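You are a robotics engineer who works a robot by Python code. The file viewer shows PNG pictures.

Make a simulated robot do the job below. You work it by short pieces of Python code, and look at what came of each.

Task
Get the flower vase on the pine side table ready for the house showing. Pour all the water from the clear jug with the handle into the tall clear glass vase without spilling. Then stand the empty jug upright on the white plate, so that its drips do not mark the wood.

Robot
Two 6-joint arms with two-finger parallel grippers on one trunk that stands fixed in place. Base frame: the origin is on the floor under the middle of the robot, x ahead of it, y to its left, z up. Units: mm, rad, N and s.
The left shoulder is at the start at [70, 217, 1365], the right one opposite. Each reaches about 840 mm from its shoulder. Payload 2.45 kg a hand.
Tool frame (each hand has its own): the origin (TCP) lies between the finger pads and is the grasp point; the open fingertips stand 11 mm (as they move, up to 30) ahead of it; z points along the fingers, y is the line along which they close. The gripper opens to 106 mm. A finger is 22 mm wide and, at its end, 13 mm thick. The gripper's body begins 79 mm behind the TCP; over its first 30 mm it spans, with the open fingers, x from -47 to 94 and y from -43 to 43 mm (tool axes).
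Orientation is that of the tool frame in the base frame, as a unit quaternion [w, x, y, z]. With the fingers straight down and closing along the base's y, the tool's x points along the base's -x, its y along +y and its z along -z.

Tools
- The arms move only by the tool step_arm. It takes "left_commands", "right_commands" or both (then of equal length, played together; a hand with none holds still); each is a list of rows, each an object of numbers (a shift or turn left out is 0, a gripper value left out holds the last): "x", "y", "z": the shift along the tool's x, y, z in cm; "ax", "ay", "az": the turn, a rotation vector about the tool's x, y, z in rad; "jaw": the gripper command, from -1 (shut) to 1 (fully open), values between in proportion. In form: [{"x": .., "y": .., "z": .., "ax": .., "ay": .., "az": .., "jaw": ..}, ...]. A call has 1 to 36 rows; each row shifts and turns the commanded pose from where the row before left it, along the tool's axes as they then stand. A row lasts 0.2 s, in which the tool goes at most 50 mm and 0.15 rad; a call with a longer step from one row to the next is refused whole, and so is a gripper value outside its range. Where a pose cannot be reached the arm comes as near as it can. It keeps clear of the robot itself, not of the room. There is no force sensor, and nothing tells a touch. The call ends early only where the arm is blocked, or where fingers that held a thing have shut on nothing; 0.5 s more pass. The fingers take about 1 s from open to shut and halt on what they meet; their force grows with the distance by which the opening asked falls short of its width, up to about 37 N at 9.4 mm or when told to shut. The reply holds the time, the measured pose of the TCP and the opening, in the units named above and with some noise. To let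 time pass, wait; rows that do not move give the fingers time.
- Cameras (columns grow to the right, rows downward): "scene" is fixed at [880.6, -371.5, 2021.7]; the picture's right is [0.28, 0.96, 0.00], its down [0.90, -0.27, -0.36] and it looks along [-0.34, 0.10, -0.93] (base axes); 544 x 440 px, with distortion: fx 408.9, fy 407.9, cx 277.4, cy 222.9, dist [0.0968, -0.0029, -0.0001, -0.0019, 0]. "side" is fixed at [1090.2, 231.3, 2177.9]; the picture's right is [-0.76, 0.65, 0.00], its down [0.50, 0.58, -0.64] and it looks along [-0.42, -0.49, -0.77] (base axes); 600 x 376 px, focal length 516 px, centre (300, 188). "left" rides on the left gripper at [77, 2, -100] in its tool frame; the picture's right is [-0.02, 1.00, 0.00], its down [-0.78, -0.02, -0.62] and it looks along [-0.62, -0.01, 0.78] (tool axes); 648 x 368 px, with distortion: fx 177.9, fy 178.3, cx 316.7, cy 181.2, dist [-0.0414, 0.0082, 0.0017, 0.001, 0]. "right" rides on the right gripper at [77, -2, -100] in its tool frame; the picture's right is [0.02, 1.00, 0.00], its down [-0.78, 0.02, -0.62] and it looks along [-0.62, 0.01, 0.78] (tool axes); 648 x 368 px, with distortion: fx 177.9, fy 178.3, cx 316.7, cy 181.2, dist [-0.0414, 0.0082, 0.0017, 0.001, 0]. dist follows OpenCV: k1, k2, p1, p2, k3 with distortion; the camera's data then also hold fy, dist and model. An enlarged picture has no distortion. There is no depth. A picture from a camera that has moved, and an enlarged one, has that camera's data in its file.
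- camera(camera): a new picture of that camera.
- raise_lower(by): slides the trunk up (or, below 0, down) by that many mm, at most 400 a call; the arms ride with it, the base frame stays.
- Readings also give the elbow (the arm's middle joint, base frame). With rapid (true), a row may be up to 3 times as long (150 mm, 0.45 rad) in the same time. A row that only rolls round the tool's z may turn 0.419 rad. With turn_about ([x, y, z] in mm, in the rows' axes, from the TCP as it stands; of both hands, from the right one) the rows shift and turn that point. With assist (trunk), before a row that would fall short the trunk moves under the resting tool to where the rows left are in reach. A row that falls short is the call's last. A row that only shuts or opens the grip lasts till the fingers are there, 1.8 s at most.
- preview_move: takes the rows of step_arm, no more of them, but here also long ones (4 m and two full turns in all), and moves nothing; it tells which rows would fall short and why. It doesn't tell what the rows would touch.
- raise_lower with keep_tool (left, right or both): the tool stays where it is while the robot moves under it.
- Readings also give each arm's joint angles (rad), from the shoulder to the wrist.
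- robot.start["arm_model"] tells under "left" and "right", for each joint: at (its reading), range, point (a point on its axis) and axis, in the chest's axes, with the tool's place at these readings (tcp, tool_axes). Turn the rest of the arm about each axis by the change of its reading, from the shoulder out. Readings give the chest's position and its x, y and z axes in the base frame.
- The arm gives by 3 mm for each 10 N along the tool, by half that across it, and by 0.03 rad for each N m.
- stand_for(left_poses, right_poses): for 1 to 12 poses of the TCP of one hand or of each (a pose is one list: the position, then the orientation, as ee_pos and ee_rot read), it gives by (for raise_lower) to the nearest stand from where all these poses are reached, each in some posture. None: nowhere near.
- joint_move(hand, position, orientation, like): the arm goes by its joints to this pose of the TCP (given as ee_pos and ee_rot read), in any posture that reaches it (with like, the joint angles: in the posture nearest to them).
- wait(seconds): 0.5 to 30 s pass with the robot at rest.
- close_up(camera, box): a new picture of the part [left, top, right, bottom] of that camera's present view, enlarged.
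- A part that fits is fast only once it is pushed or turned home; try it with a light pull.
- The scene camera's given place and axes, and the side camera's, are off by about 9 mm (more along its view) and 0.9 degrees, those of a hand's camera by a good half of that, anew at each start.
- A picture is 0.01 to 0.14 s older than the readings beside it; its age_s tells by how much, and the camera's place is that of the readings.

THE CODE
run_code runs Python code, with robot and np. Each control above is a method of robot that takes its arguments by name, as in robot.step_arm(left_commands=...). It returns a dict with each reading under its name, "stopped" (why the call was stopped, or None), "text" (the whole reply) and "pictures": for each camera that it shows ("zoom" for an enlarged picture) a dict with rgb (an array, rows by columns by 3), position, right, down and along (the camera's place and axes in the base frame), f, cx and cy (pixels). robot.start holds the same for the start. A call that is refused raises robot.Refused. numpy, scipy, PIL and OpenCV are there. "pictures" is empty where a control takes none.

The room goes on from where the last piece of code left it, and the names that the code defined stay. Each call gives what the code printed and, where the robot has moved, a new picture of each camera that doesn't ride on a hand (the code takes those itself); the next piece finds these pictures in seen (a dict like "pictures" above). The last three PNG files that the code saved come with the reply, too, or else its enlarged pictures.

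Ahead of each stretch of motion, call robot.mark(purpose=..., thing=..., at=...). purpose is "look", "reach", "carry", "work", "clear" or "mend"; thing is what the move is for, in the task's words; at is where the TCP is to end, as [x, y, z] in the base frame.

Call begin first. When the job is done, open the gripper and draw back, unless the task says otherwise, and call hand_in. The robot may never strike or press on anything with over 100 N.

Request:
begin()

```text
The code runs in /workdir/runs/start0.
time: 0.0
left_ee_pos: [640.4, 215.0, 1116.9]
left_ee_rot: [0.0, 0.0, 1.0, 0.001]
left_opening: 105.8
left_joint angles: [0.981, 0.0, 0.0, 1.037, 0.0, -2.016, 0.0]
left_elbow: [335.0, 218.7, 1223.1]
right_ee_pos: [395.5, -458.9, 1375.8]
right_ee_rot: [0.0, 0.0, 1.0, 0.0]
right_opening: 105.8
right_joint angles: [0.161, 2.204, 0.0, 1.662, 2.213, -1.676, 0.073]
right_elbow: [71.4, -455.9, 1545.4]
trunk travel left (down, up): [-837.0, 103.0]
chest position: [4.5, -1.6, 1365.2]
chest axes: [[1.0, 0.0, -0.0031], [0.0, 1.0, 0.0011], [0.0031, -0.0011, 1.0]]
at 0 s; pictures: scene, side
```

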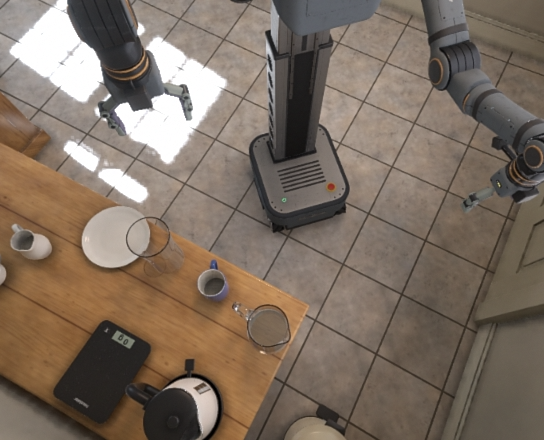

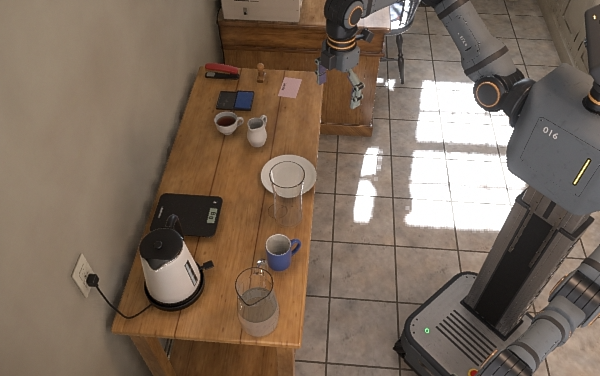

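```python
import pprint
print({k:(v if k not in('pictures',) else None) for k,v in robot.start.items()})
for k,p in robot.start['pictures'].items(): print(k,{a:b for a,b in p.items() if a!='rgb'})
from PIL import Image
Z={}
def cu(name,cam,box):
    r=robot.close_up(camera=cam,box=box)
    p=r['pictures']['zoom']; Z[name]=p
    Image.fromarray(p['rgb']).save(name+'.png')
    print(name,p['rgb'].shape,{a:b for a,b in p.items() if a!='rgb'})
    return p
cu('sc1','scene',[70,190,320,380]);cu('si1','side',[215,145,345,350]);
```

```text
{'stopped': None, 'text': 'time: 0.0\nleft_ee_pos: [640.4, 215.0, 1116.9]\nleft_ee_rot: [0.0, 0.0, 1.0, 0.001]\nleft_opening: 105.8\nleft_joint angles: [0.981, 0.0, 0.0, 1.037, 0.0, -2.016, 0.0]\nleft_elbow: [335.0, 218.7, 1223.1]\nright_ee_pos: [395.5, -458.9, 1375.8]\nright_ee_rot: [0.0, 0.0, 1.0, 0.0]\nright_opening: 105.8\nright_joint angles: [0.161, 2.204, 0.0, 1.662, 2.213, -1.676, 0.073]\nright_elbow: [71.4, -455.9, 1545.4]\ntrunk travel left (down, up): [-837.0, 103.0]\nchest position: [4.5, -1.6, 1365.2]\nchest axes: [[1.0, 0.0, -0.0031], [0.0, 1.0, 0.0011], [0.0031, -0.0011, 1.0]]', 'time': 0.0, 'left_ee_pos': [640.4, 215.0, 1116.9], 'left_ee_rot': [0.0, 0.0, 1.0, 0.001], 'left_opening': 105.8, 'left_joint angles': [0.981, 0.0, 0.0, 1.037, 0.0, -2.016, 0.0], 'left_elbow': [335.0, 218.7, 1223.1], 'right_ee_pos': [395.5, -458.9, 1375.8], 'right_ee_rot': [0.0, 0.0, 1.0, 0.0], 'right_opening': 105.8, 'right_joint angles': [0.161, 2.204, 0.0, 1.662, 2.213, -1.676, 0.073], 'right_elbow': [71.4, -455.9, 1545.4], 'trunk travel left (down, up)': [-837.0, 103.0], 'chest position': [4.5, -1.6, 1365.2], 'chest axes': [[1.0, 0.0, -0.0031], [0.0, 1.0, 0.0011], [0.0031, -0.0011, 1.0]], 'pictures': None, 'arm_model': {'left': {'at': [0.98053, 0.00035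, 0.0, 1.03725, 0.00017, -2.01568, -0.00035], 'range': [[-1.15192, 2.96706], [-0.40143, 2.56563], [0.0, 0.0], [0.03491, 2.51327], [-2.86234, 2.86234], [-2.00713, 0.95993], [-3.00197, 3.00197]], 'point': [[65.8, 149.2, 0.5], [65.8, 218.2, 0.4], [140.1, 218.2, -49.1], [330.0, 218.1, -139.8], [435.7, 218.2, -121.6], [633.1, 218.3, -26.3], [633.4, 218.2, -81.3]], 'axis': [[0.0, -1.0, 0.0011], [0.554, 0.0009, 0.8325], [0.0, 0.0, 0.0], [0.0002, -1.0, 0.001], [-0.9005, -0.0006, -0.435], [0.0002, -1.0, 0.0011], [-0.0051, 0.0011, 1.0]], 'slides': [False, False, False, False, False, False, False], 'tcp': [634.2, 218.1, -243.3], 'tool_axes': [[-1.0, 0.0001, -0.0051], [0.0001, 1.0, -0.0011], [0.0051, -0.0011, -1.0]]}, 'right': {'at': [0.16022, 2.20383, 0.0, 1.66068, 2.21308, -1.67534, 0.07278], 'range': [[-1.15192, 2.96706], [-0.40143, 2.56563], [0.0, 0.0], [0.03491, 2.51327], [-2.86234, 2.86234], [-2.00713, 0.95993], [-3.00197, 3.00197]], 'point': [[65.8, -146.1, 0.8], [65.8, -215.2, 0.9], [57.2, -287.1, 53.1], [66.4, -454.9, 179.7], [168.4, -471.1, 208.6], [385.8, -455.2, 232.6], [386.1, -455.3, 177.6]], 'axis': [[0.0, -1.0, 0.0011], [-0.9867, -0.0002, -0.1626], [0.0, 0.0, 0.0], [-0.1311, 0.5925, 0.7949], [0.9913, 0.0725, 0.1094], [0.0728, -0.9973, 0.0018], [0.0053, -0.0014, -1.0]], 'slides': [False, False, False, False, False, False, False], 'tcp': [386.9, -455.6, 15.6], 'tool_axes': [[-1.0, -0.0001, -0.0053], [-0.0001, 1.0, -0.0014], [0.0053, -0.0014, -1.0]]}}}
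scene {'position': array([ 880.6, -371.5, 2021.7]), 'right': array([0.2838, 0.9589, 0.    ]), 'down': array([ 0.8959, -0.2652, -0.3564]), 'along': array([-0.3418,  0.1011, -0.9343]), 'f': 408.9, 'cx': 277.4, 'cy': 222.9, 'fy': 407.9, 'dist': array([ 0.0968, -0.0029, -0.0001, -0.0019,  0.    ]), 'model': 'radial', 'age_s': 0.124}
right {'position': array([ 318.4, -460.7, 1477. ]), 'right': array([-0.0213,  0.9998,  0.0016]), 'down': array([0.7842, 0.0157, 0.6204]), 'along': array([ 0.6202,  0.0145, -0.7843]), 'f': 177.9, 'cx': 316.7, 'cy': 181.2, 'fy': 178.3, 'dist': array([-0.0414,  0.0082,  0.0017,  0.001 ,  0.    ]), 'model': 'radial', 'age_s': 0.111}
left {'position': array([ 564. ,  218.1, 1216.6]), 'right': array([ 2.150e-02,  9.998e-01, -1.000e-04]), 'down': array([ 0.7829, -0.0167,  0.622 ]), 'along': array([ 0.6219, -0.0135, -0.783 ]), 'f': 177.9, 'cx': 316.7, 'cy': 181.2, 'fy': 178.3, 'dist': array([-0.0414,  0.0082,  0.0017,  0.001 ,  0.    ]), 'model': 'radial', 'age_s': 0.13}
side {'position': array([1090.2,  231.3, 2177.9]), 'right': array([-0.7609,  0.6489,  0.    ]), 'down': array([ 0.498 ,  0.5839, -0.6412]), 'along': array([-0.416 , -0.4879, -0.7674]), 'f': 516.5, 'cx': 300.0, 'cy': 188.0, 'age_s': 0.108}
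sc1 (442, 544, 3) {'position': array([ 880.6, -371.5, 2021.7]), 'right': array([0.2838, 0.9589, 0.    ]), 'down': array([ 0.8959, -0.2652, -0.3564]), 'along': array([-0.3418,  0.1011, -0.9343]), 'f': 909.6, 'cx': 449.2, 'cy': 84.6, 'age_s': 0.124}
si1 (376, 600, 3) {'position': array([1090.2,  231.3, 2177.9]), 'right': array([-0.7609,  0.6489,  0.    ]), 'down': array([ 0.498 ,  0.5839, -0.6412]), 'along': array([-0.416 , -0.4879, -0.7674]), 'f': 947.4, 'cx': 336.7, 'cy': 78.9, 'age_s': 0.108}
at 0 s; pictures: sc1.png, si1.png
```

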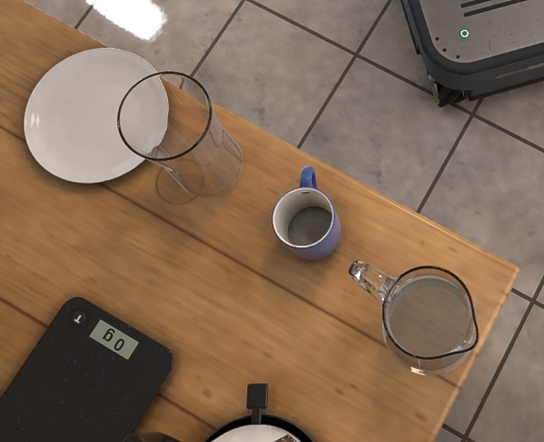

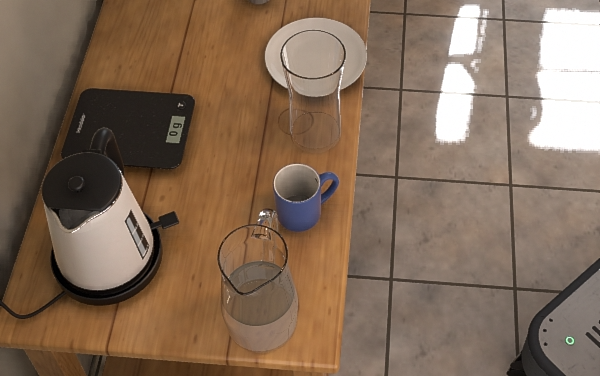

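```python
cu('sc_jug','scene',[220,288,310,362]);cu('si_jug','side',[210,250,310,345]);
r=robot.camera(camera='left'); L0=r['pictures']['left']; Image.fromarray(L0['rgb']).resize((1296,736),Image.LANCZOS).save('l0.png')
```

```text
sc_jug (442, 544, 3) {'position': array([ 880.6, -371.5, 2021.7]), 'right': array([0.2838, 0.9589, 0.    ]), 'down': array([ 0.8959, -0.2652, -0.3564]), 'along': array([-0.3418,  0.1011, -0.9343]), 'f': 2474.3, 'cx': 346.3, 'cy': -393.2, 'age_s': 0.124}
si_jug (376, 600, 3) {'position': array([1090.2,  231.3, 2177.9]), 'right': array([-0.7609,  0.6489,  0.    ]), 'down': array([ 0.498 ,  0.5839, -0.6412]), 'along': array([-0.416 , -0.4879, -0.7674]), 'f': 2044.4, 'cx': 458.3, 'cy': -245.4, 'age_s': 0.108}
at 0 s; pictures: sc_jug.png, si_jug.png, l0.png
```

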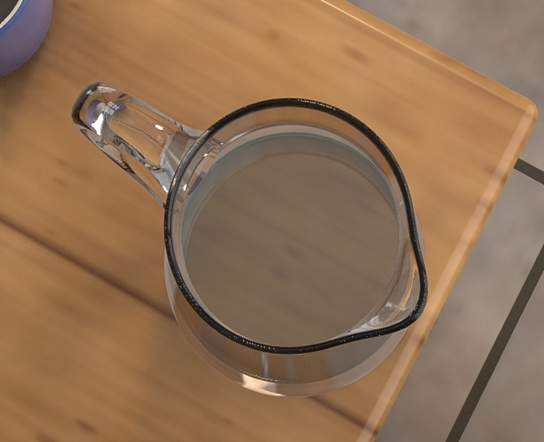

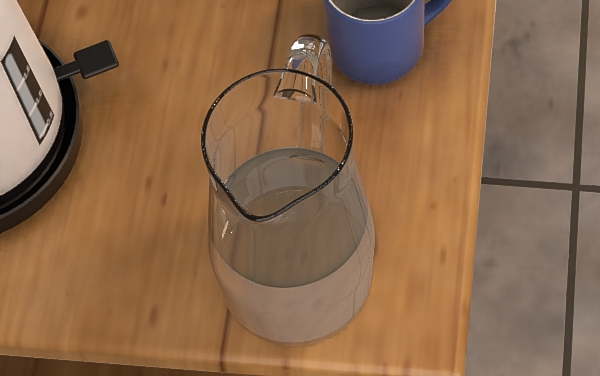

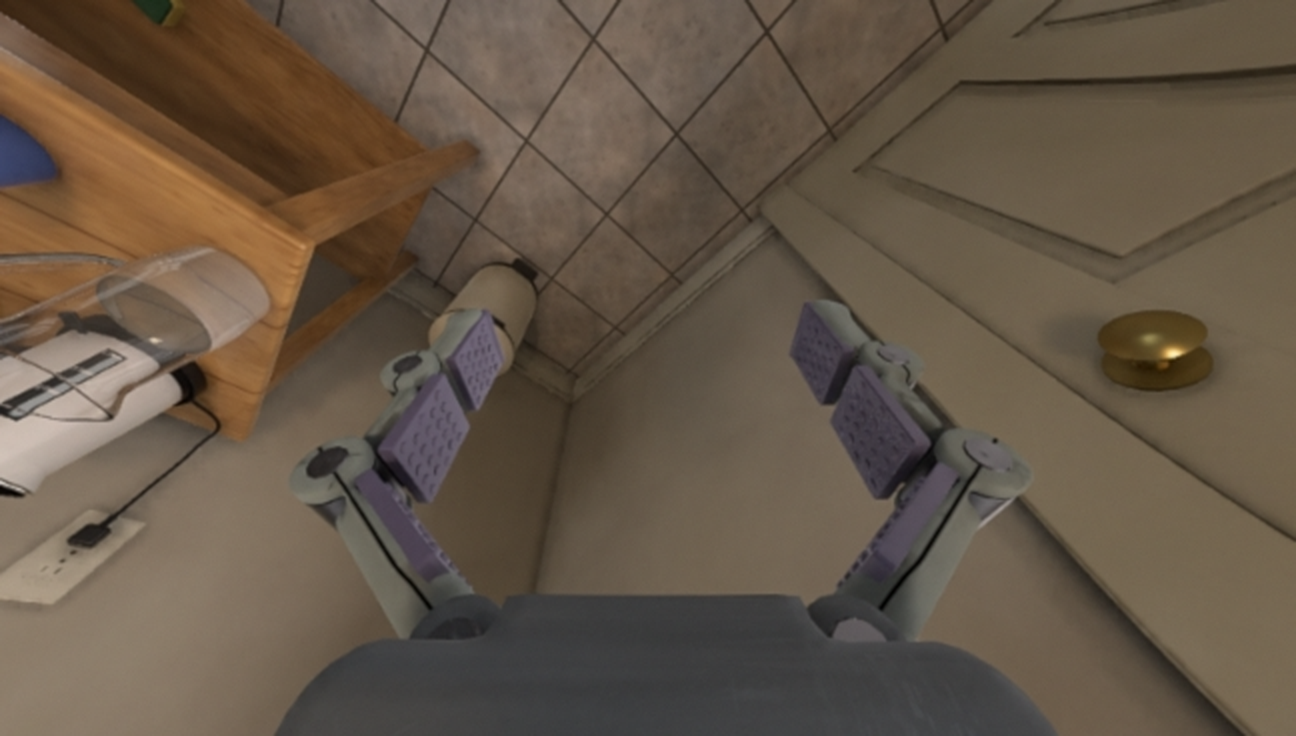

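```python
cu('sc_vase','scene',[75,195,195,292]);cu('si_vase','side',[240,148,340,238]);
r=robot.camera(camera='right'); R0=r['pictures']['right']; Image.fromarray(R0['rgb']).resize((1296,736),Image.LANCZOS).save('r0.png')
```

```text
sc_vase (442, 544, 3) {'position': array([ 880.6, -371.5, 2021.7]), 'right': array([0.2838, 0.9589, 0.    ]), 'down': array([ 0.8959, -0.2652, -0.3564]), 'along': array([-0.3418,  0.1011, -0.9343]), 'f': 1869.0, 'cx': 909.8, 'cy': 127.2, 'age_s': 0.124}
si_vase (376, 600, 3) {'position': array([1090.2,  231.3, 2177.9]), 'right': array([-0.7609,  0.6489,  0.    ]), 'down': array([ 0.498 ,  0.5839, -0.6412]), 'along': array([-0.416 , -0.4879, -0.7674]), 'f': 2157.9, 'cx': 341.8, 'cy': 167.1, 'age_s': 0.108}
at 0 s; pictures: sc_vase.png, si_vase.png, r0.png
```

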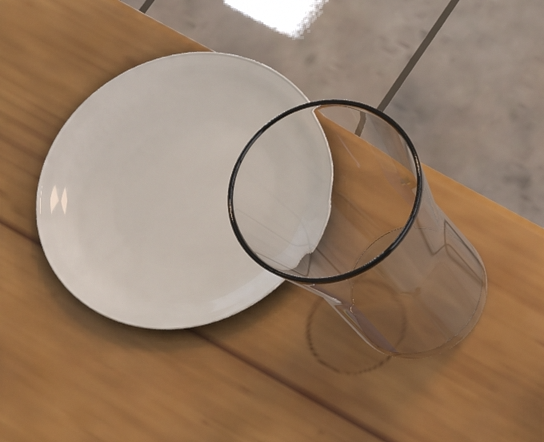

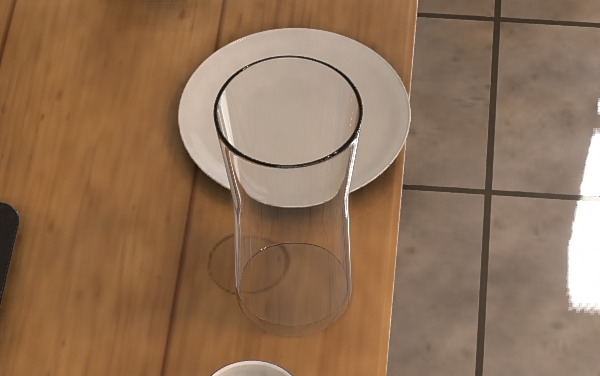

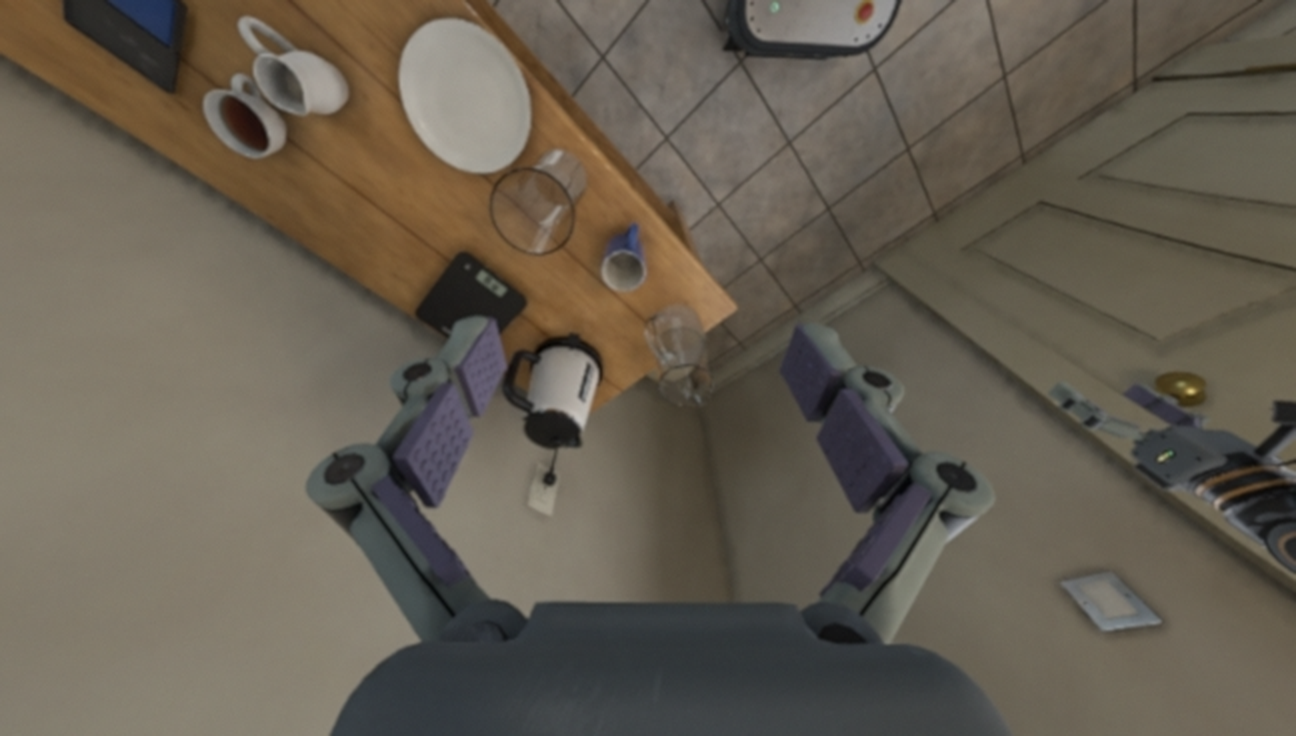

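```python
import cv2
from scipy.optimize import least_squares
from scipy.spatial.transform import Rotation as Rot
np.set_printoptions(precision=1,suppress=True,linewidth=160)
def Kd(p):
    K=np.array([[p['f'],0,p['cx']],[0,p.get('fy',p['f']),p['cy']],[0,0,1.]])
    return K,np.array(p.get('dist',np.zeros(5)),float)
def Rc(p): return np.array([p['right'],p['down'],p['along']],float)
def ray(p,u,v):
    K,d=Kd(p)
    n=cv2.undistortPointsIter(np.array([[[u,v]]],float),K,d,None,None,(3,100,1e-9))[0,0] if hasattr(cv2,'undistortPointsIter') else cv2.undistortPoints(np.array([[[u,v]]],float),K,d)[0,0]
    w=Rc(p).T@np.array([n[0],n[1],1]); return np.array(p['position'],float),w/np.linalg.norm(w)
def proj(p,X):
    X=np.atleast_2d(np.array(X,float)); K,d=Kd(p)
    c=(X-p['position'])@Rc(p).T
    return cv2.projectPoints(c,np.zeros(3),np.zeros(3),K,d)[0][:,0]
def tri(*obs):
    A=np.zeros((3,3));b=np.zeros(3);rs=[]
    for p,u,v in obs:
        o,w=ray(p,u,v);M=np.eye(3)-np.outer(w,w);A+=M;b+=M@o;rs.append((o,M))
    X=np.linalg.solve(A,b)
    return X,np.array([np.linalg.norm(M@(X-o)) for o,M in rs])
def onz(p,u,v,z):
    o,w=ray(p,u,v); return o+w*(z-o[2])/w[2]
print('corner',tri((Z['sc_jug'],538,107),(Z['si1'],339,368),(R0,368.5,154),(L0,156.5,121.5)))
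print('corner',tri((Z['sc_jug'],538,107),(Z['si1'],339,368)))
print('spout',tri((Z['sc_jug'],420,317),(Z['si_jug'],258,219),(L0,55,209)))
print('spout',tri((Z['sc_jug'],420,317),(Z['si_jug'],258,219)))
print('vase rim',tri((Z['sc_vase'],325,191),(Z['si_vase'],288,111),(R0,266,105.3)))
print('vase rim',tri((Z['sc_vase'],325,191),(Z['si_vase'],288,111)))
print('vase base',tri((Z['sc_vase'],418,293),(Z['si_vase'],294,285)))
print('plate',tri((Z['sc_vase'],185,190),(Z['si_vase'],294,118),(R0,232.5,47.5)))
print('mug',tri((Z['sc1'],303,217),(Z['si1'],297,182),(R0,312,135.5)))
print('jug rim',tri((Z['sc_jug'],288,225),(Z['si_jug'],277,134)))
print('handle',tri((Z['sc_jug'],85,100),(Z['si_jug'],312,40)))
```

```text
corner (array([ 709.3, -216. ,  768.9]), array([4.1, 8.3, 6. , 9.4]))
corner (array([ 705.3, -219.3,  772.1]), array([3.2, 3.2]))
spout (array([ 800.7, -314.9,  987.5]), array([5. , 8. , 4.7]))
spout (array([ 798.8, -316.1,  988.5]), array([6.2, 6.2]))
vase rim (array([ 447.3, -590.7,  996.7]), array([6. , 5.2, 3. ]))
vase rim (array([ 435.4, -601.3,  974.2]), array([2.3, 2.3]))
vase base (array([ 437.9, -598.5,  762.9]), array([3.4, 3.4]))
plate (array([ 327.3, -733.1,  776.2]), array([6.3, 4.4, 3.9]))
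mug (array([ 581.5, -472.5,  880.2]), array([5.3, 4.6, 2.2]))
jug rim (array([ 750.1, -357.7,  985.7]), array([4.5, 4.5]))
handle (array([ 668.2, -428.2,  931. ]), array([2.9, 2.9]))
at 0 s; pictures: none, as the robot has not moved
```

```python
def cu2(name,cam,box,s=2):
    r=robot.close_up(camera=cam,box=box)
    p=r['pictures']['zoom']; Z[name]=p
    im=Image.fromarray(p['rgb']); im.resize((im.width*s,im.height*s),Image.LANCZOS).save(name+'.png')
    print(name,p['rgb'].shape,p['f'],p['cx'],p['cy'])
    return p
cu2('l_jug','left',[0,105,170,230]);cu2('r_jug','right',[290,145,398,207]);cu2('si_jug2','side',[230,250,290,300])
```

```text
l_jug (372, 648, 3) 501.9 971.7 228.9
r_jug (372, 648, 3) 1058.9 159.3 217.6
si_jug2 (376, 600, 3) 3884.3 600.8 -466.2
at 0 s; pictures: l_jug.png, r_jug.png, si_jug2.png
```

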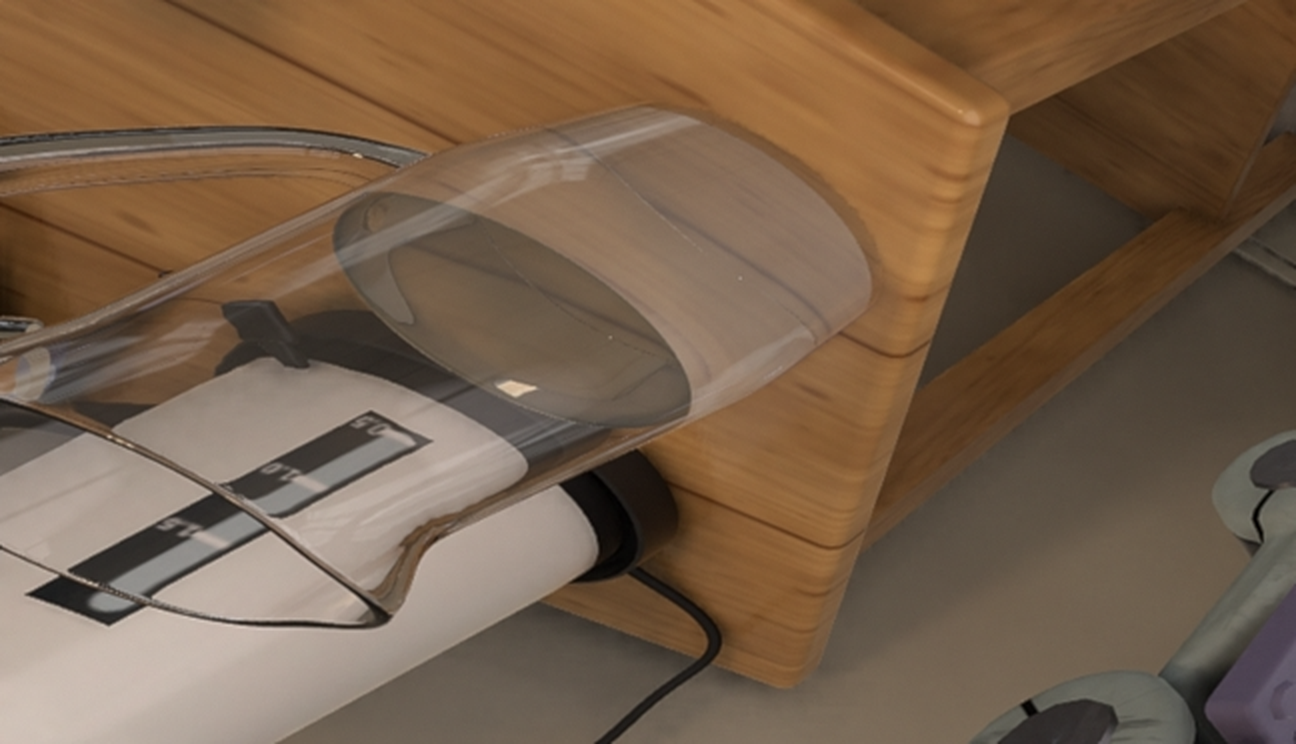

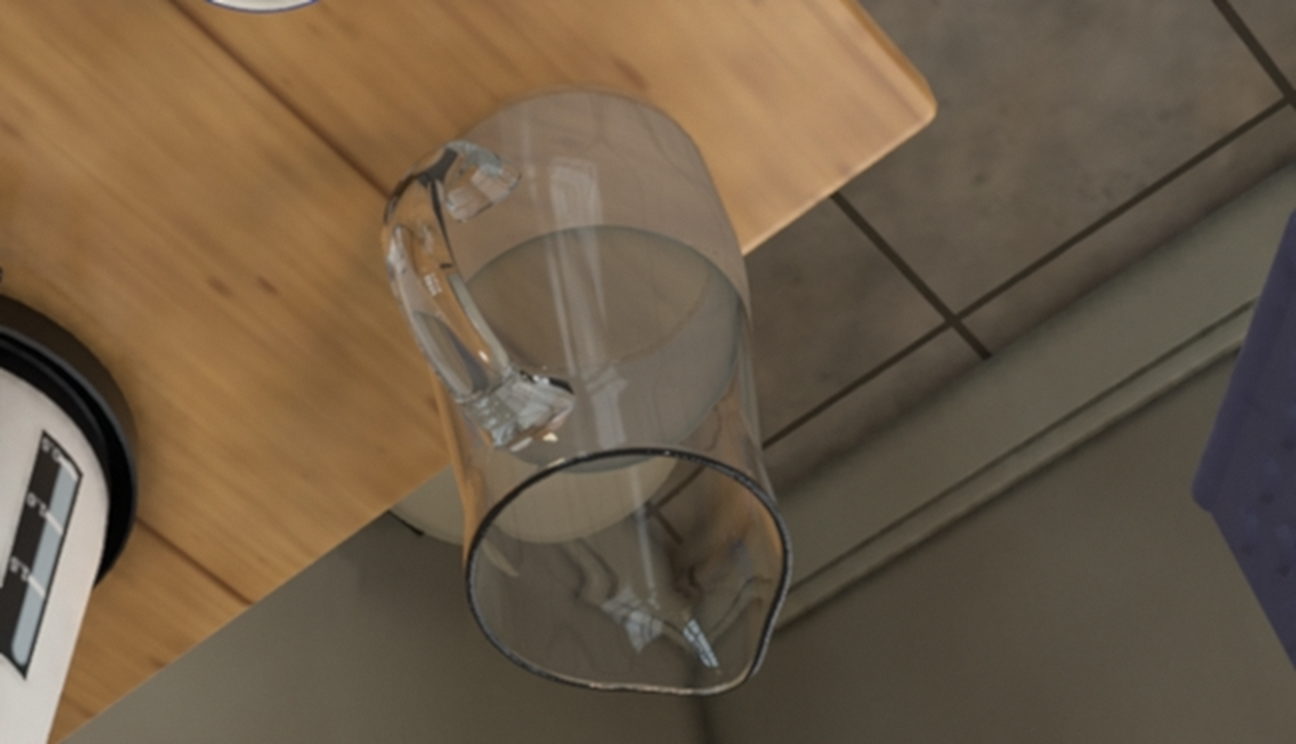

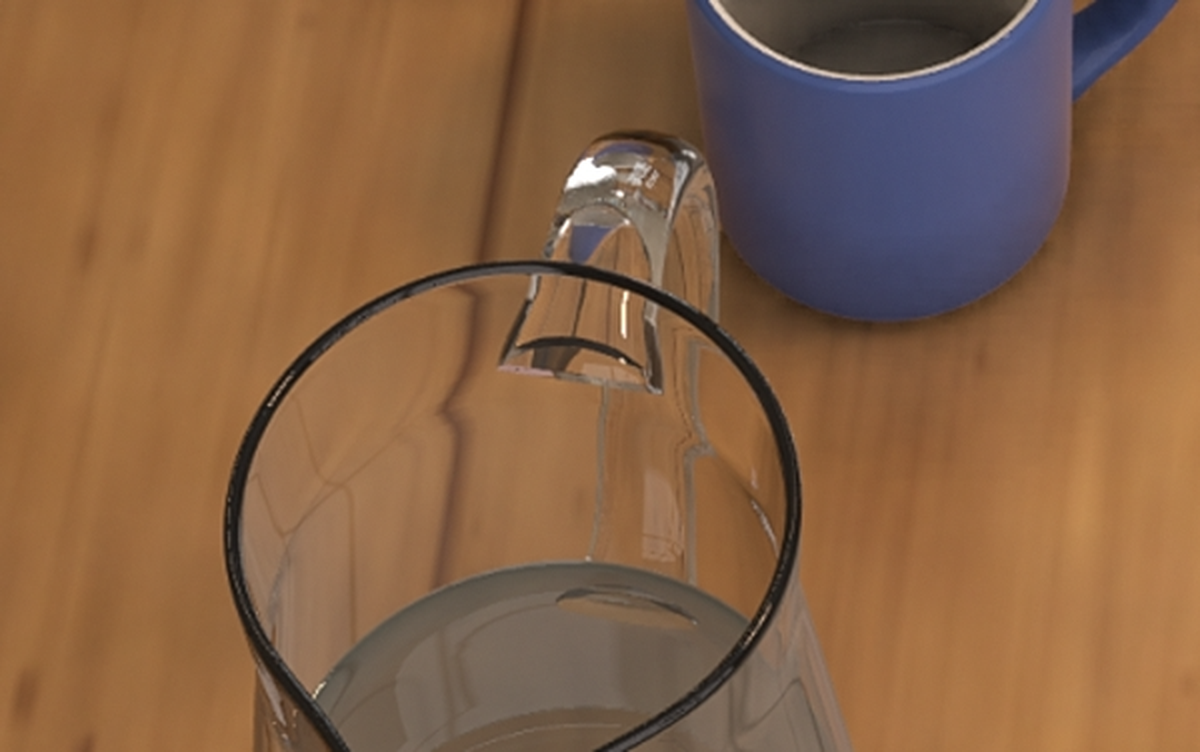

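```python
import time
S=robot.start['pictures']
base={'scene':S['scene'],'side':S['side'],'left':L0,'right':R0}
tiles={}
t0=time.time()
for cam,p in base.items():
    H,W=p['rgb'].shape[:2]; tiles[cam]=[]
    n=3
    for i in range(n):
        for j in range(n):
            if cam in('left','right') and (j==2): continue
            r=robot.close_up(camera=cam,box=[int(W*i/n),int(H*j/n),int(W*(i+1)/n),int(H*(j+1)/n)])
            tiles[cam].append(r['pictures']['zoom'])
print(time.time()-t0)
for cam in ('left','right'):
    print([ (t['position'],np.round(t['along']*1000),t['f']) for t in tiles[cam]], base[cam]['position'])
def ortho(cam,z,x0,x1,y0,y1,res,pose=None):
    xs=np.arange(x0,x1,res);ys=np.arange(y0,y1,res)
    X,Y=np.meshgrid(xs,ys,indexing='ij');P=np.stack([X,Y,np.full_like(X,z,dtype=float)],-1)
    out=np.zeros(X.shape+(3,),np.uint8)
    b=pose or base[cam]
    c=(P-b['position'])@Rc(b).T
    for t in tiles[cam]:
        u=(c[...,0]/c[...,2]*t['f']+t['cx']).astype(np.float32);v=(c[...,1]/c[...,2]*t['f']+t['cy']).astype(np.float32)
        H,W=t['rgb'].shape[:2]
        m=(c[...,2]>0)&(u>=0)&(u<W-1)&(v>=0)&(v<H-1)
        out[m]=cv2.remap(t['rgb'],u,v,cv2.INTER_LINEAR)[m]
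    return out
OT={c:ortho(c,770,100,1100,-1100,-150,1.5) for c in base}
Image.fromarray(np.vstack([np.hstack([OT['scene'],OT['side']]),np.hstack([OT['left'],OT['right']])])).save('ot.png')
OF={c:ortho(c,0,-900,1500,-1500,900,4) for c in base}
Image.fromarray(np.vstack([np.hstack([OF['scene'],OF['side']]),np.hstack([OF['left'],OF['right']])])).save('of.png')
```

```text
10.514193058013916
[(array([ 564. ,  218.1, 1216.6]), array([ 622.,  -14., -783.]), 499.6), (array([ 564. ,  218.1, 1216.6]), array([ 622.,  -14., -783.]), 498.8), (array([ 564. ,  218.1, 1216.6]), array([ 622.,  -14., -783.]), 504.8), (array([ 564. ,  218.1, 1216.6]), array([ 622.,  -14., -783.]), 523.3), (array([ 564. ,  218.1, 1216.6]), array([ 622.,  -14., -783.]), 504.5), (array([ 564. ,  218.1, 1216.6]), array([ 622.,  -14., -783.]), 509.5)] [ 564.   218.1 1216.6]
[(array([ 318.4, -460.7, 1477. ]), array([ 620.,   14., -784.]), 499.6), (array([ 318.4, -460.7, 1477. ]), array([ 620.,   14., -784.]), 498.8), (array([ 318.4, -460.7, 1477. ]), array([ 620.,   14., -784.]), 504.8), (array([ 318.4, -460.7, 1477. ]), array([ 620.,   14., -784.]), 523.3), (array([ 318.4, -460.7, 1477. ]), array([ 620.,   14., -784.]), 504.5), (array([ 318.4, -460.7, 1477. ]), array([ 620.,   14., -784.]), 509.5)] [ 318.4 -460.7 1477. ]
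at 0 s; pictures: ot.png, of.png
```

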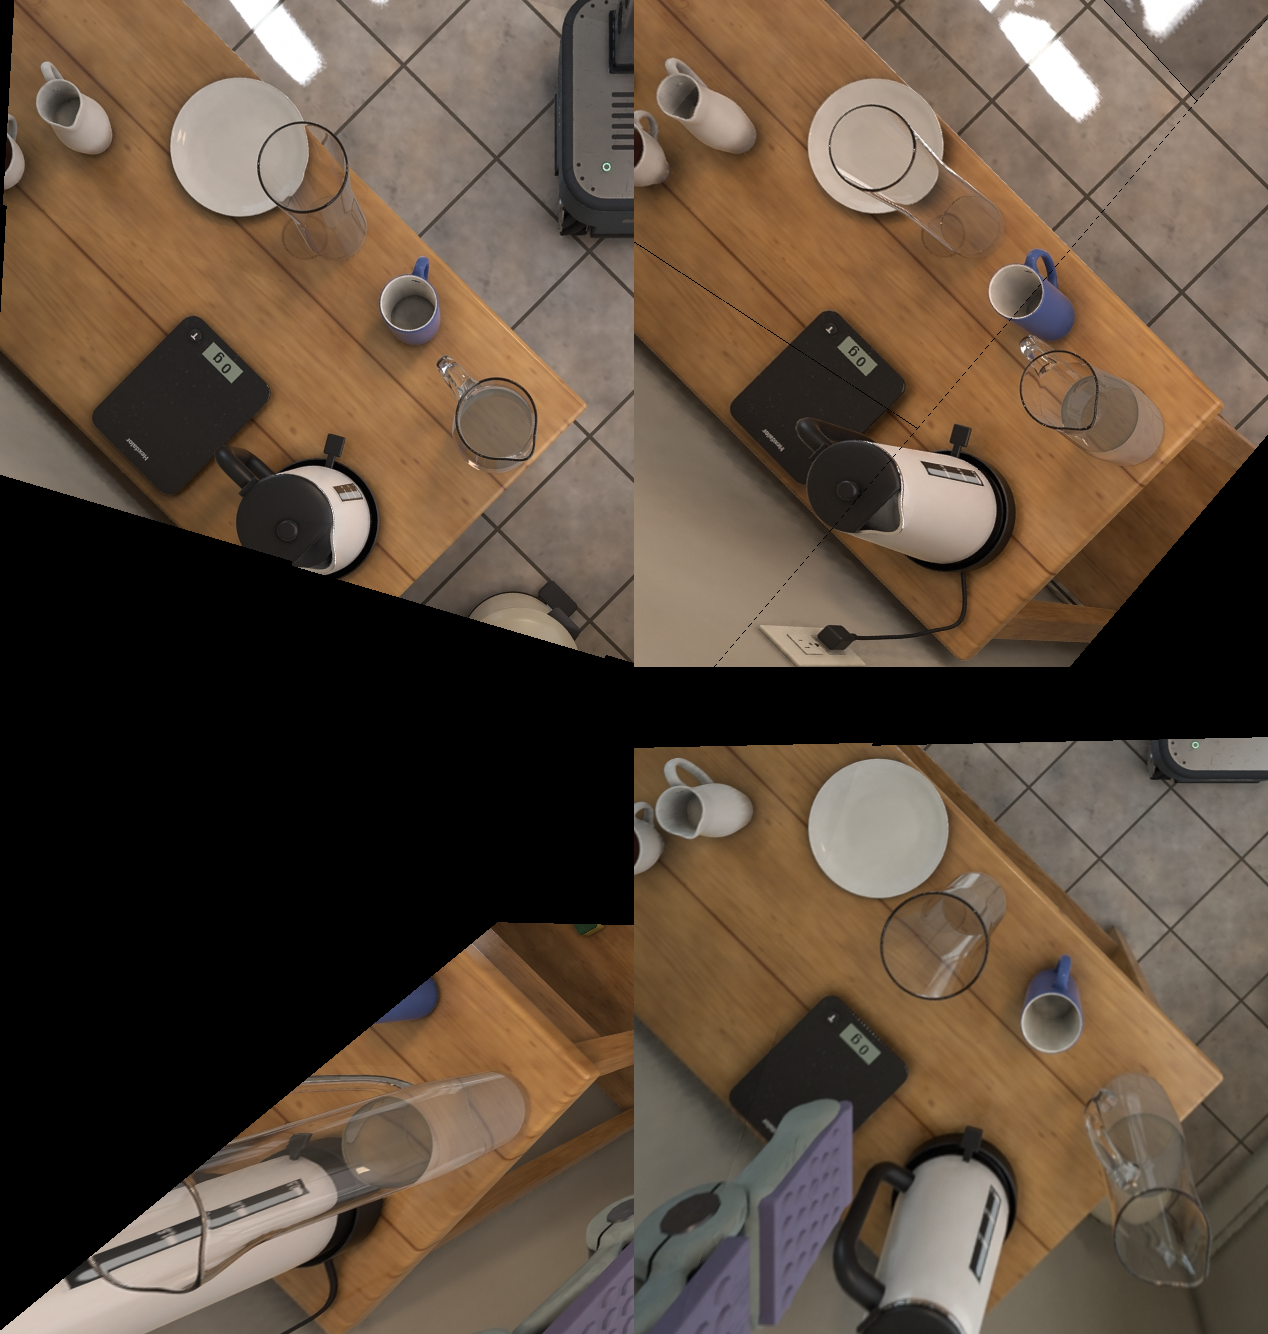

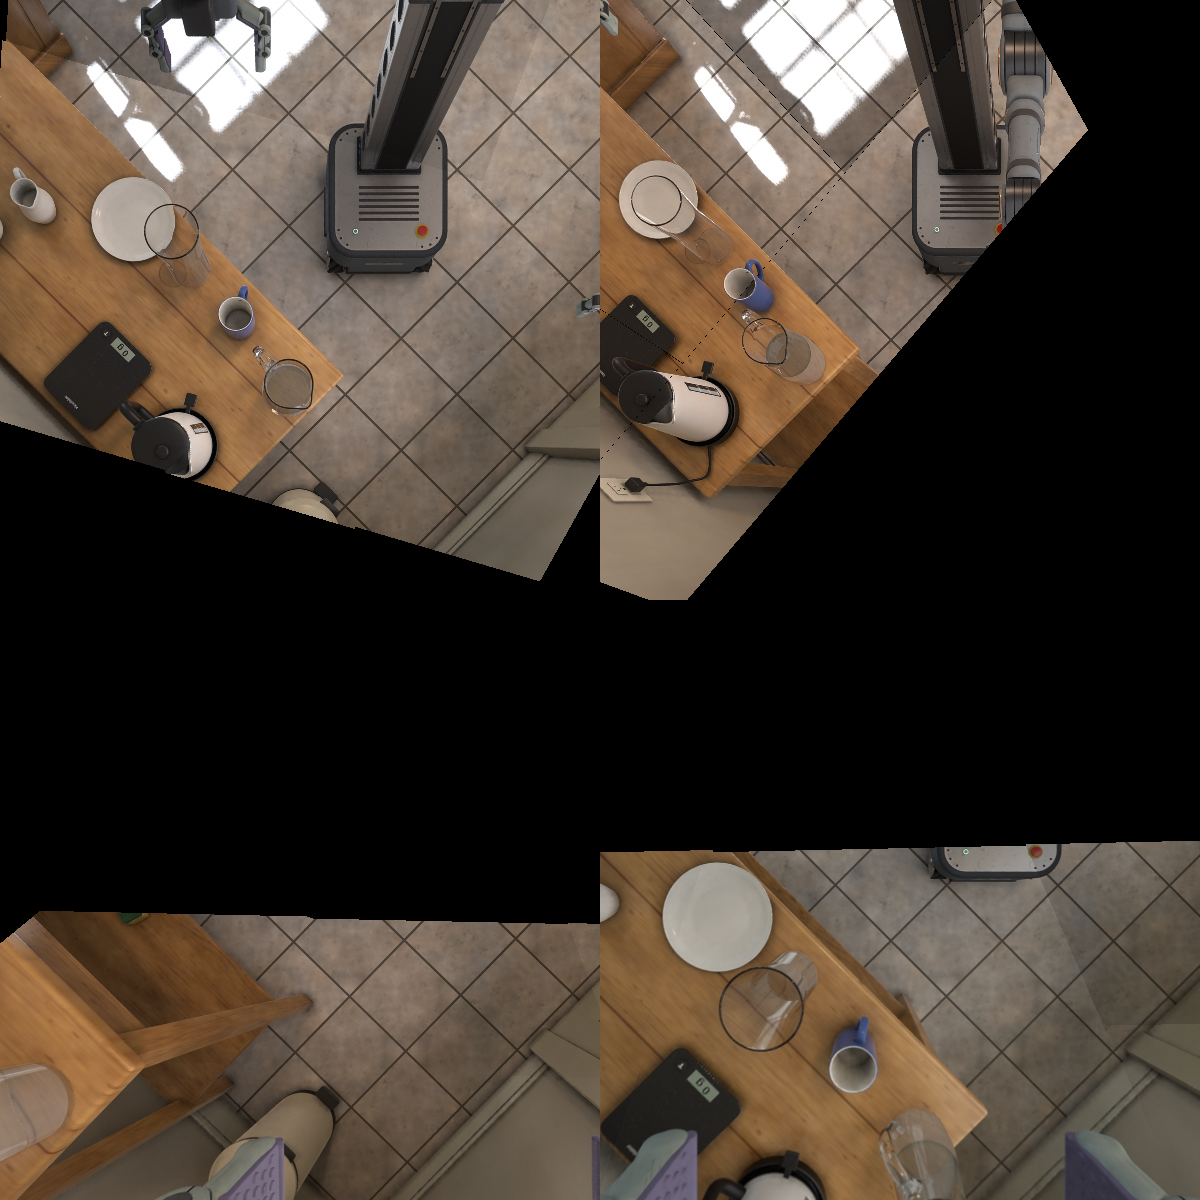

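```python
def hp(im,s=6):
    g=cv2.cvtColor(im,cv2.COLOR_RGB2GRAY).astype(np.float32)
    return cv2.GaussianBlur(g,(0,0),1.0)-cv2.GaussianBlur(g,(0,0),s)
def match(A,B,h,s,step,thr):
    a,b=hp(A),hp(B);out=[]
    va=A.sum(2)>0;vb=B.sum(2)>0
    for i in range(h+s,a.shape[0]-h-s,step):
        for j in range(h+s,a.shape[1]-h-s,step):
            if va[i-h:i+h+1,j-h:j+h+1].mean()<0.99 or vb[i-h:i+h+1,j-h:j+h+1].mean()<0.99: continue
            T=a[i-h:i+h+1,j-h:j+h+1]
            r=cv2.matchTemplate(b[i-h-s:i+h+s+1,j-h-s:j+h+s+1],T,cv2.TM_CCOEFF_NORMED)
            k=np.unravel_index(r.argmax(),r.shape)
            if r[k]<thr or min(k)==0 or max(k)==2*s: continue
            w=r[k[0]-1:k[0]+2,k[1]-1:k[1]+2]
            g=np.array([(w[2,1]-w[0,1])/2,(w[1,2]-w[1,0])/2]);x=(w[2,2]+w[0,0]-w[0,2]-w[2,0])/4
            Hh=-np.array([[w[2,1]+w[0,1]-2*w[1,1],x],[x,w[1,2]+w[1,0]-2*w[1,1]]])
            ev=np.linalg.eigvalsh(Hh)
            if ev[0]<0.025: continue
            d=np.linalg.solve(Hh,g)
            out.append((i,j,i+k[0]-s+d[0],j+k[1]-s+d[1],r[k]))
    return np.array(out).reshape(-1,5)
import itertools
names=list(base)
def wood(im,i,j,h):
    p=im[int(i)-h:int(i)+h+1,int(j)-h:int(j)+h+1].astype(float)
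    return ((p[...,0]>1.7*p[...,2])).mean()>0.995
M=[]
for a,b in itertools.combinations(names,2):
    m=match(OT[a],OT[b],14,16,10,0.7);n=0
    for i,j,k,l,s in m:
        if wood(OT[a],i,j,16) and wood(OT[b],k,l,16):
            M.append((a,b,1,np.array([100+1.5*i,-1100+1.5*j,770]),np.array([100+1.5*k,-1100+1.5*l,770])));n+=1
    m=match(OF[a],OF[b],14,14,12,0.85)
    for i,j,k,l,s in m: M.append((a,b,0,np.array([-900+4*i,-1500+4*j,0]),np.array([-900+4*k,-1500+4*l,0])))
    print(a,b,n,len(m))
ia=np.array([names.index(m[0]) for m in M]);ib=np.array([names.index(m[1]) for m in M]);pl=np.array([m[2] for m in M])
C0=np.array([base[n]['position'] for n in names])
da=np.array([m[3] for m in M])-C0[ia];db=np.array([m[4] for m in M])-C0[ib]
sp=np.array([6,6,3,3.]);sr=np.radians([0.55,0.55,0.3,0.3])
def planeres(x):
    q=x[:24].reshape(4,6);z=pl*x[24]
    Rr=Rot.from_rotvec(q[:,3:]*sr[:,None]).as_matrix();C=C0+q[:,:3]*sp[:,None]
    def hit(i,d):
        w=np.einsum('nij,nj->ni',Rr[i],d);return (C[i]+w*((z-C[i,2])/w[:,2])[:,None])[:,:2]
    return (hit(ia,da)-hit(ib,db))
def res(x):
    return np.r_[(planeres(x)/np.where(pl,0.7,1.5)[:,None]*wt[:,None]).ravel(),x[:24]]
wt=np.ones(len(M));x=np.r_[np.zeros(24),770]
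for it in range(8):
    sol=least_squares(res,x);x=sol.x
    e=np.linalg.norm(planeres(x),axis=1)/np.where(pl,0.7,1.5);wt=1/np.sqrt(1+e**2)*(e<(50 if it<3 else 4))
print(x[:24].reshape(4,6),x[24],np.median(e),(e<4).mean())
print(np.sqrt(np.diag(np.linalg.inv(sol.jac.T@sol.jac))))
```

```text
scene side 316 154
scene left 11 263
scene right 236 327
side left 43 2
side right 173 39
left right 22 243
[[-1.8  0.2 -2.   0.3 -1.1  0.3]
 [ 0.9  1.3  1.5 -0.1 -0.   0.9]
 [ 0.8  0.2 -0.5 -1.9 -0.4 -1.6]
 [-0.4 -0.9 -0.8 -0.  -0.8  1.3]] 780.5957174713311 0.5097639339526895 0.9595407326407873
[0.3 0.4 0.4 0.  0.  0.3 0.4 0.4 0.4 0.  0.  0.3 0.7 0.7 0.5 0.1 0.1 0.5 0.7 0.7 0.6 0.1 0.1 0.5 1. ]
at 0 s; pictures: none, as the robot has not moved
```

```python
q=x[:24].reshape(4,6);ZT=x[24]
CORR={}
for i,n in enumerate(names):
    Rr=Rot.from_rotvec(q[i,3:]*sr[i]).as_matrix();R_=Rc(base[n])
    CORR[n]=(R_@Rr@R_.T,R_@(q[i,:3]*sp[i]))
def fix(p,cam):
    A,t=CORR[cam];R_=Rc(p);Rn=(R_.T@A).T
    o=dict(p);o['position']=p['position']+R_.T@t;o['right'],o['down'],o['along']=Rn;return o
camof=lambda k:{'sc':'scene','si':'side','l_':'left','r_':'right'}[k[:2]]
cu2('r_vase','right',[215,65,323,133]);cu2('l_h','left',[0,80,100,200])
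F={k:fix(v,camof(k)) for k,v in Z.items()};R0f=fix(R0,'right');L0f=fix(L0,'left')
print('spout',tri((F['sc_jug'],420,317),(F['si_jug'],258,219),(F['l_jug'],194,310),(F['r_jug'],369,343)))
print('vase rim',tri((F['sc_vase'],325,191),(F['si_vase'],288,111),(R0f,266,105.3)))
print('vase base',tri((F['sc_vase'],418,293),(F['si_vase'],294,285)))
print('plate',tri((F['sc_vase'],185,190),(F['si_vase'],294,118),(R0f,232.5,47.5)))
print('mug',tri((F['sc1'],303,217),(F['si1'],297,182),(R0f,312,135.5)))
def fitcirc(obs,x0):
    def r(x): return [np.linalg.norm(onz(p,u,v,x[2])[:2]-x[:2])-x[3] for p,pts in obs for u,v in pts]
    s=least_squares(r,x0);return s.x,np.abs(s.fun).max()
h=lambda pts:[((u-.5)/2,(v-.5)/2) for u,v in pts]
print('jug rim',fitcirc([(F['sc_jug'],[(168,225),(290,102),(205,137),(380,146),(205,315),(280,350)]),(F['si_jug2'],h([(234,530),(530,268),(793,495),(320,342),(720,335),(745,645)])),(F['r_jug'],h([(472,580),(640,454),(530,483),(750,484),(510,652),(787,560)]))],[750,-358,990,48]))
print('water',fitcirc([(F['si_jug'],[(295,149),(285,287),(364,215),(240,272),(345,260)]),(F['l_jug'],h([(332,245),(395,192),(692,400),(620,426),(550,250),(450,368)])),(F['r_jug'],h([(600,226),(730,280),(490,257),(600,472)]))],[750,-358,860,55]))
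print('vase rim',fitcirc([(F['sc_vase'],[(230,205),(335,102),(420,180),(315,281),(260,132),(390,250)]),(F['si_vase'],[(216,113),(288,56),(361,108),(290,166)])],[445,-590,1000,55]))
print('plate',fitcirc([(F['sc_vase'],[(37,208),(200,52),(170,329),(80,108)]),(F['si_vase'],[(179,117),(295,28),(411,115)])],[330,-730,800,100]))
```

```text
r_vase (372, 648, 3) 924.4 580.9 623.2
l_h (372, 648, 3) 520.7 1008.2 315.9
spout (array([ 803.4, -314. ,  990.7]), array([2.2, 1.8, 0.3, 0.7]))
vase rim (array([ 452.5, -591.5,  994.5]), array([1. , 1.1, 0.9]))
vase base (array([ 456.5, -588.2,  788.3]), array([1.6, 1.6]))
plate (array([ 335.4, -732.6,  776.9]), array([1.6, 2.1, 1.4]))
mug (array([ 586.3, -472.8,  877. ]), array([0.9, 0.6, 1.1]))
jug rim (array([ 755.5, -355.1,  990.7,   48.6]), np.float64(1.0268216879219594))
water (array([ 755.2, -354.9,  876.4,   53.4]), np.float64(2.6369153390951965))
vase rim (array([ 454.9, -589.3, 1000.8,   53.6]), np.float64(1.032480153097488))
plate (array([ 344. , -723.3,  800.4,   99.4]), np.float64(0.6922441269313566))
at 0 s; pictures: r_vase.png, l_h.png
```

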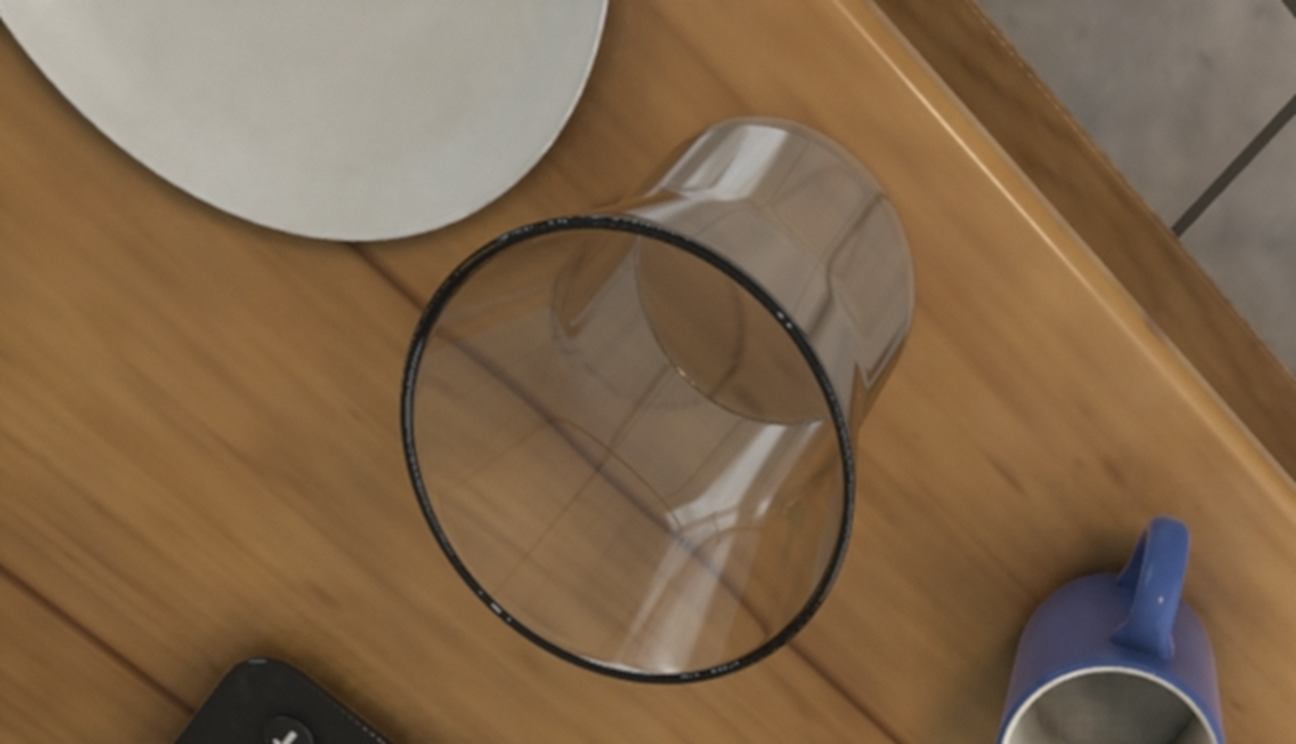

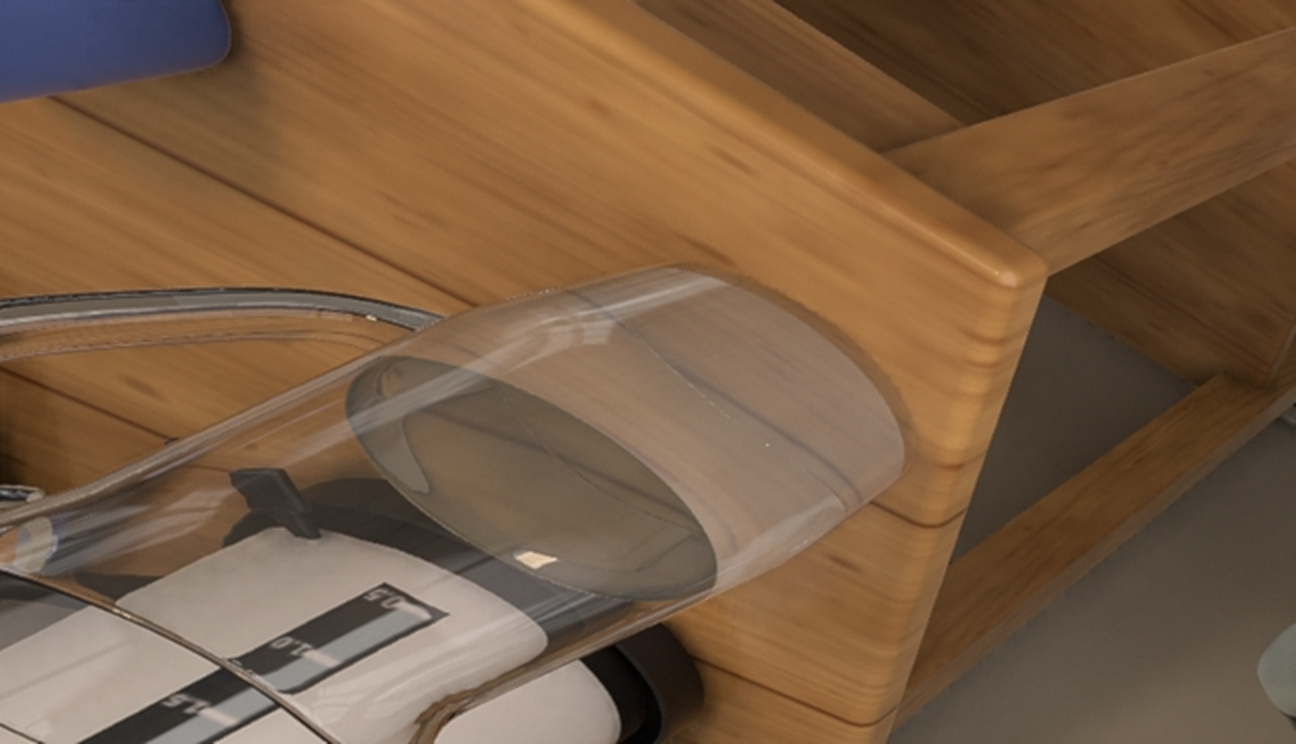

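```python
JC=np.array([755.5,-355.1]);
print('vase rim',fitcirc([(F['sc_vase'],[(230,205),(335,102),(420,180),(315,281),(260,132),(390,250)]),(F['si_vase'],[(216,113),(288,56),(361,108),(290,166)]),(F['r_vase'],h([(407,405),(590,221),(851,490),(670,680),(740,276),(498,610)]))],[445,-590,1000,55]))
cu2('r_plate','right',[190,5,275,92]);F['r_plate']=fix(Z['r_plate'],'right')
# handle direction from the scene camera
for nm,(u,v),z in [('end1',(72,118),935),('end2',(97,82),935),('root1',(165,205),965),('root2',(203,132),965),('mid1',(110,158),960),('mid2',(140,101),960)]:
    P=onz(F['sc_jug'],u,v,z);d=P[:2]-JC;print(nm,P,np.linalg.norm(d),np.degrees(np.arctan2(-d[1],-d[0])))
print(tri((F['si_jug2'],250,184),(F['r_jug'],251,226)),tri((F['si_jug2'],331,196),(F['r_jug'],287,198)))
print(tri((F['si_jug2'],278,300),(F['r_jug'],226,109)),tri((F['si_jug2'],349,312),(F['r_jug'],261,88)))
ang=np.radians(40.6);sd=np.array([np.cos(ang),np.sin(ang),0])
def planeview(p,O,e1,e2,a0,a1,b0,b1,s=4,grid=20):
    A,B=np.meshgrid(np.arange(a0,a1,1/s),np.arange(b1,b0,-1/s))
    P=O+A[...,None]*e1+B[...,None]*e2;c=(P-p['position'])@Rc(p).T
    u=(c[...,0]/c[...,2]*p['f']+p['cx']).astype(np.float32);v=(c[...,1]/c[...,2]*p['f']+p['cy']).astype(np.float32)
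    im=cv2.remap(p['rgb'],u,v,cv2.INTER_CUBIC).copy()
    for a in range(int(np.ceil(a0/grid))*grid,a1,grid):
        for b in range(int(np.ceil(b0/grid))*grid,b1,grid):
            cv2.circle(im,(int((a-a0)*s),int((b1-b)*s)),1,(0,255,0),-1)
        cv2.putText(im,str(a),(int((a-a0)*s)-10,12),0,0.4,(255,255,0))
    for b in range(int(np.ceil(b0/grid))*grid,b1,grid): cv2.putText(im,str(b),(0,int((b1-b)*s)+4),0,0.4,(255,255,0))
    return im
O=np.r_[JC,0];ez=np.array([0,0,1.])
Image.fromarray(planeview(F['l_h'],O,sd,ez,-140,100,760,1020)).save('a.png')
def perp(p,C):
    d=np.r_[C-p['position'][:2],0];d/=np.linalg.norm(d);return np.cross(d,ez)
Image.fromarray(np.hstack([planeview(F['l_jug'],O,perp(F['l_jug'],JC),ez,-90,90,740,1020),planeview(F['si_jug'],O,perp(F['si_jug'],JC),ez,-90,90,740,1020)])).save('b.png')
```

```text
vase rim (array([ 454.6, -589.4, 1000.4,   53.6]), np.float64(0.8533718409247228))
r_plate (372, 648, 3) 693.9 667.5 724.8
end1 [ 680.5 -432.2  935. ] 107.54291717180378 45.76381610948953
end2 [ 668.5 -418.   935. ] 107.32764427439223 35.88707518527532
root1 [ 731.1 -402.3  965. ] 53.11568164853026 62.648300338369445
root2 [ 706.7 -379.4  965. ] 54.49894122088235 26.471935738583827
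mid1 [ 705.4 -419.5  960. ] 81.62159793492373 52.134218832557295
mid2 [ 686.  -401.5  960. ] 83.54768098169596 33.7457725284945
(array([ 731.8, -393.8,  961.8]), array([0.2, 0.2])) (array([ 711.5, -372.9,  958.6]), array([0., 0.]))
(array([ 719.8, -404.7,  847. ]), array([0.6, 0.6])) (array([ 701.9, -382.2,  847.7]), array([1.1, 1.1]))
at 0 s; pictures: r_plate.png, a.png, b.png
```

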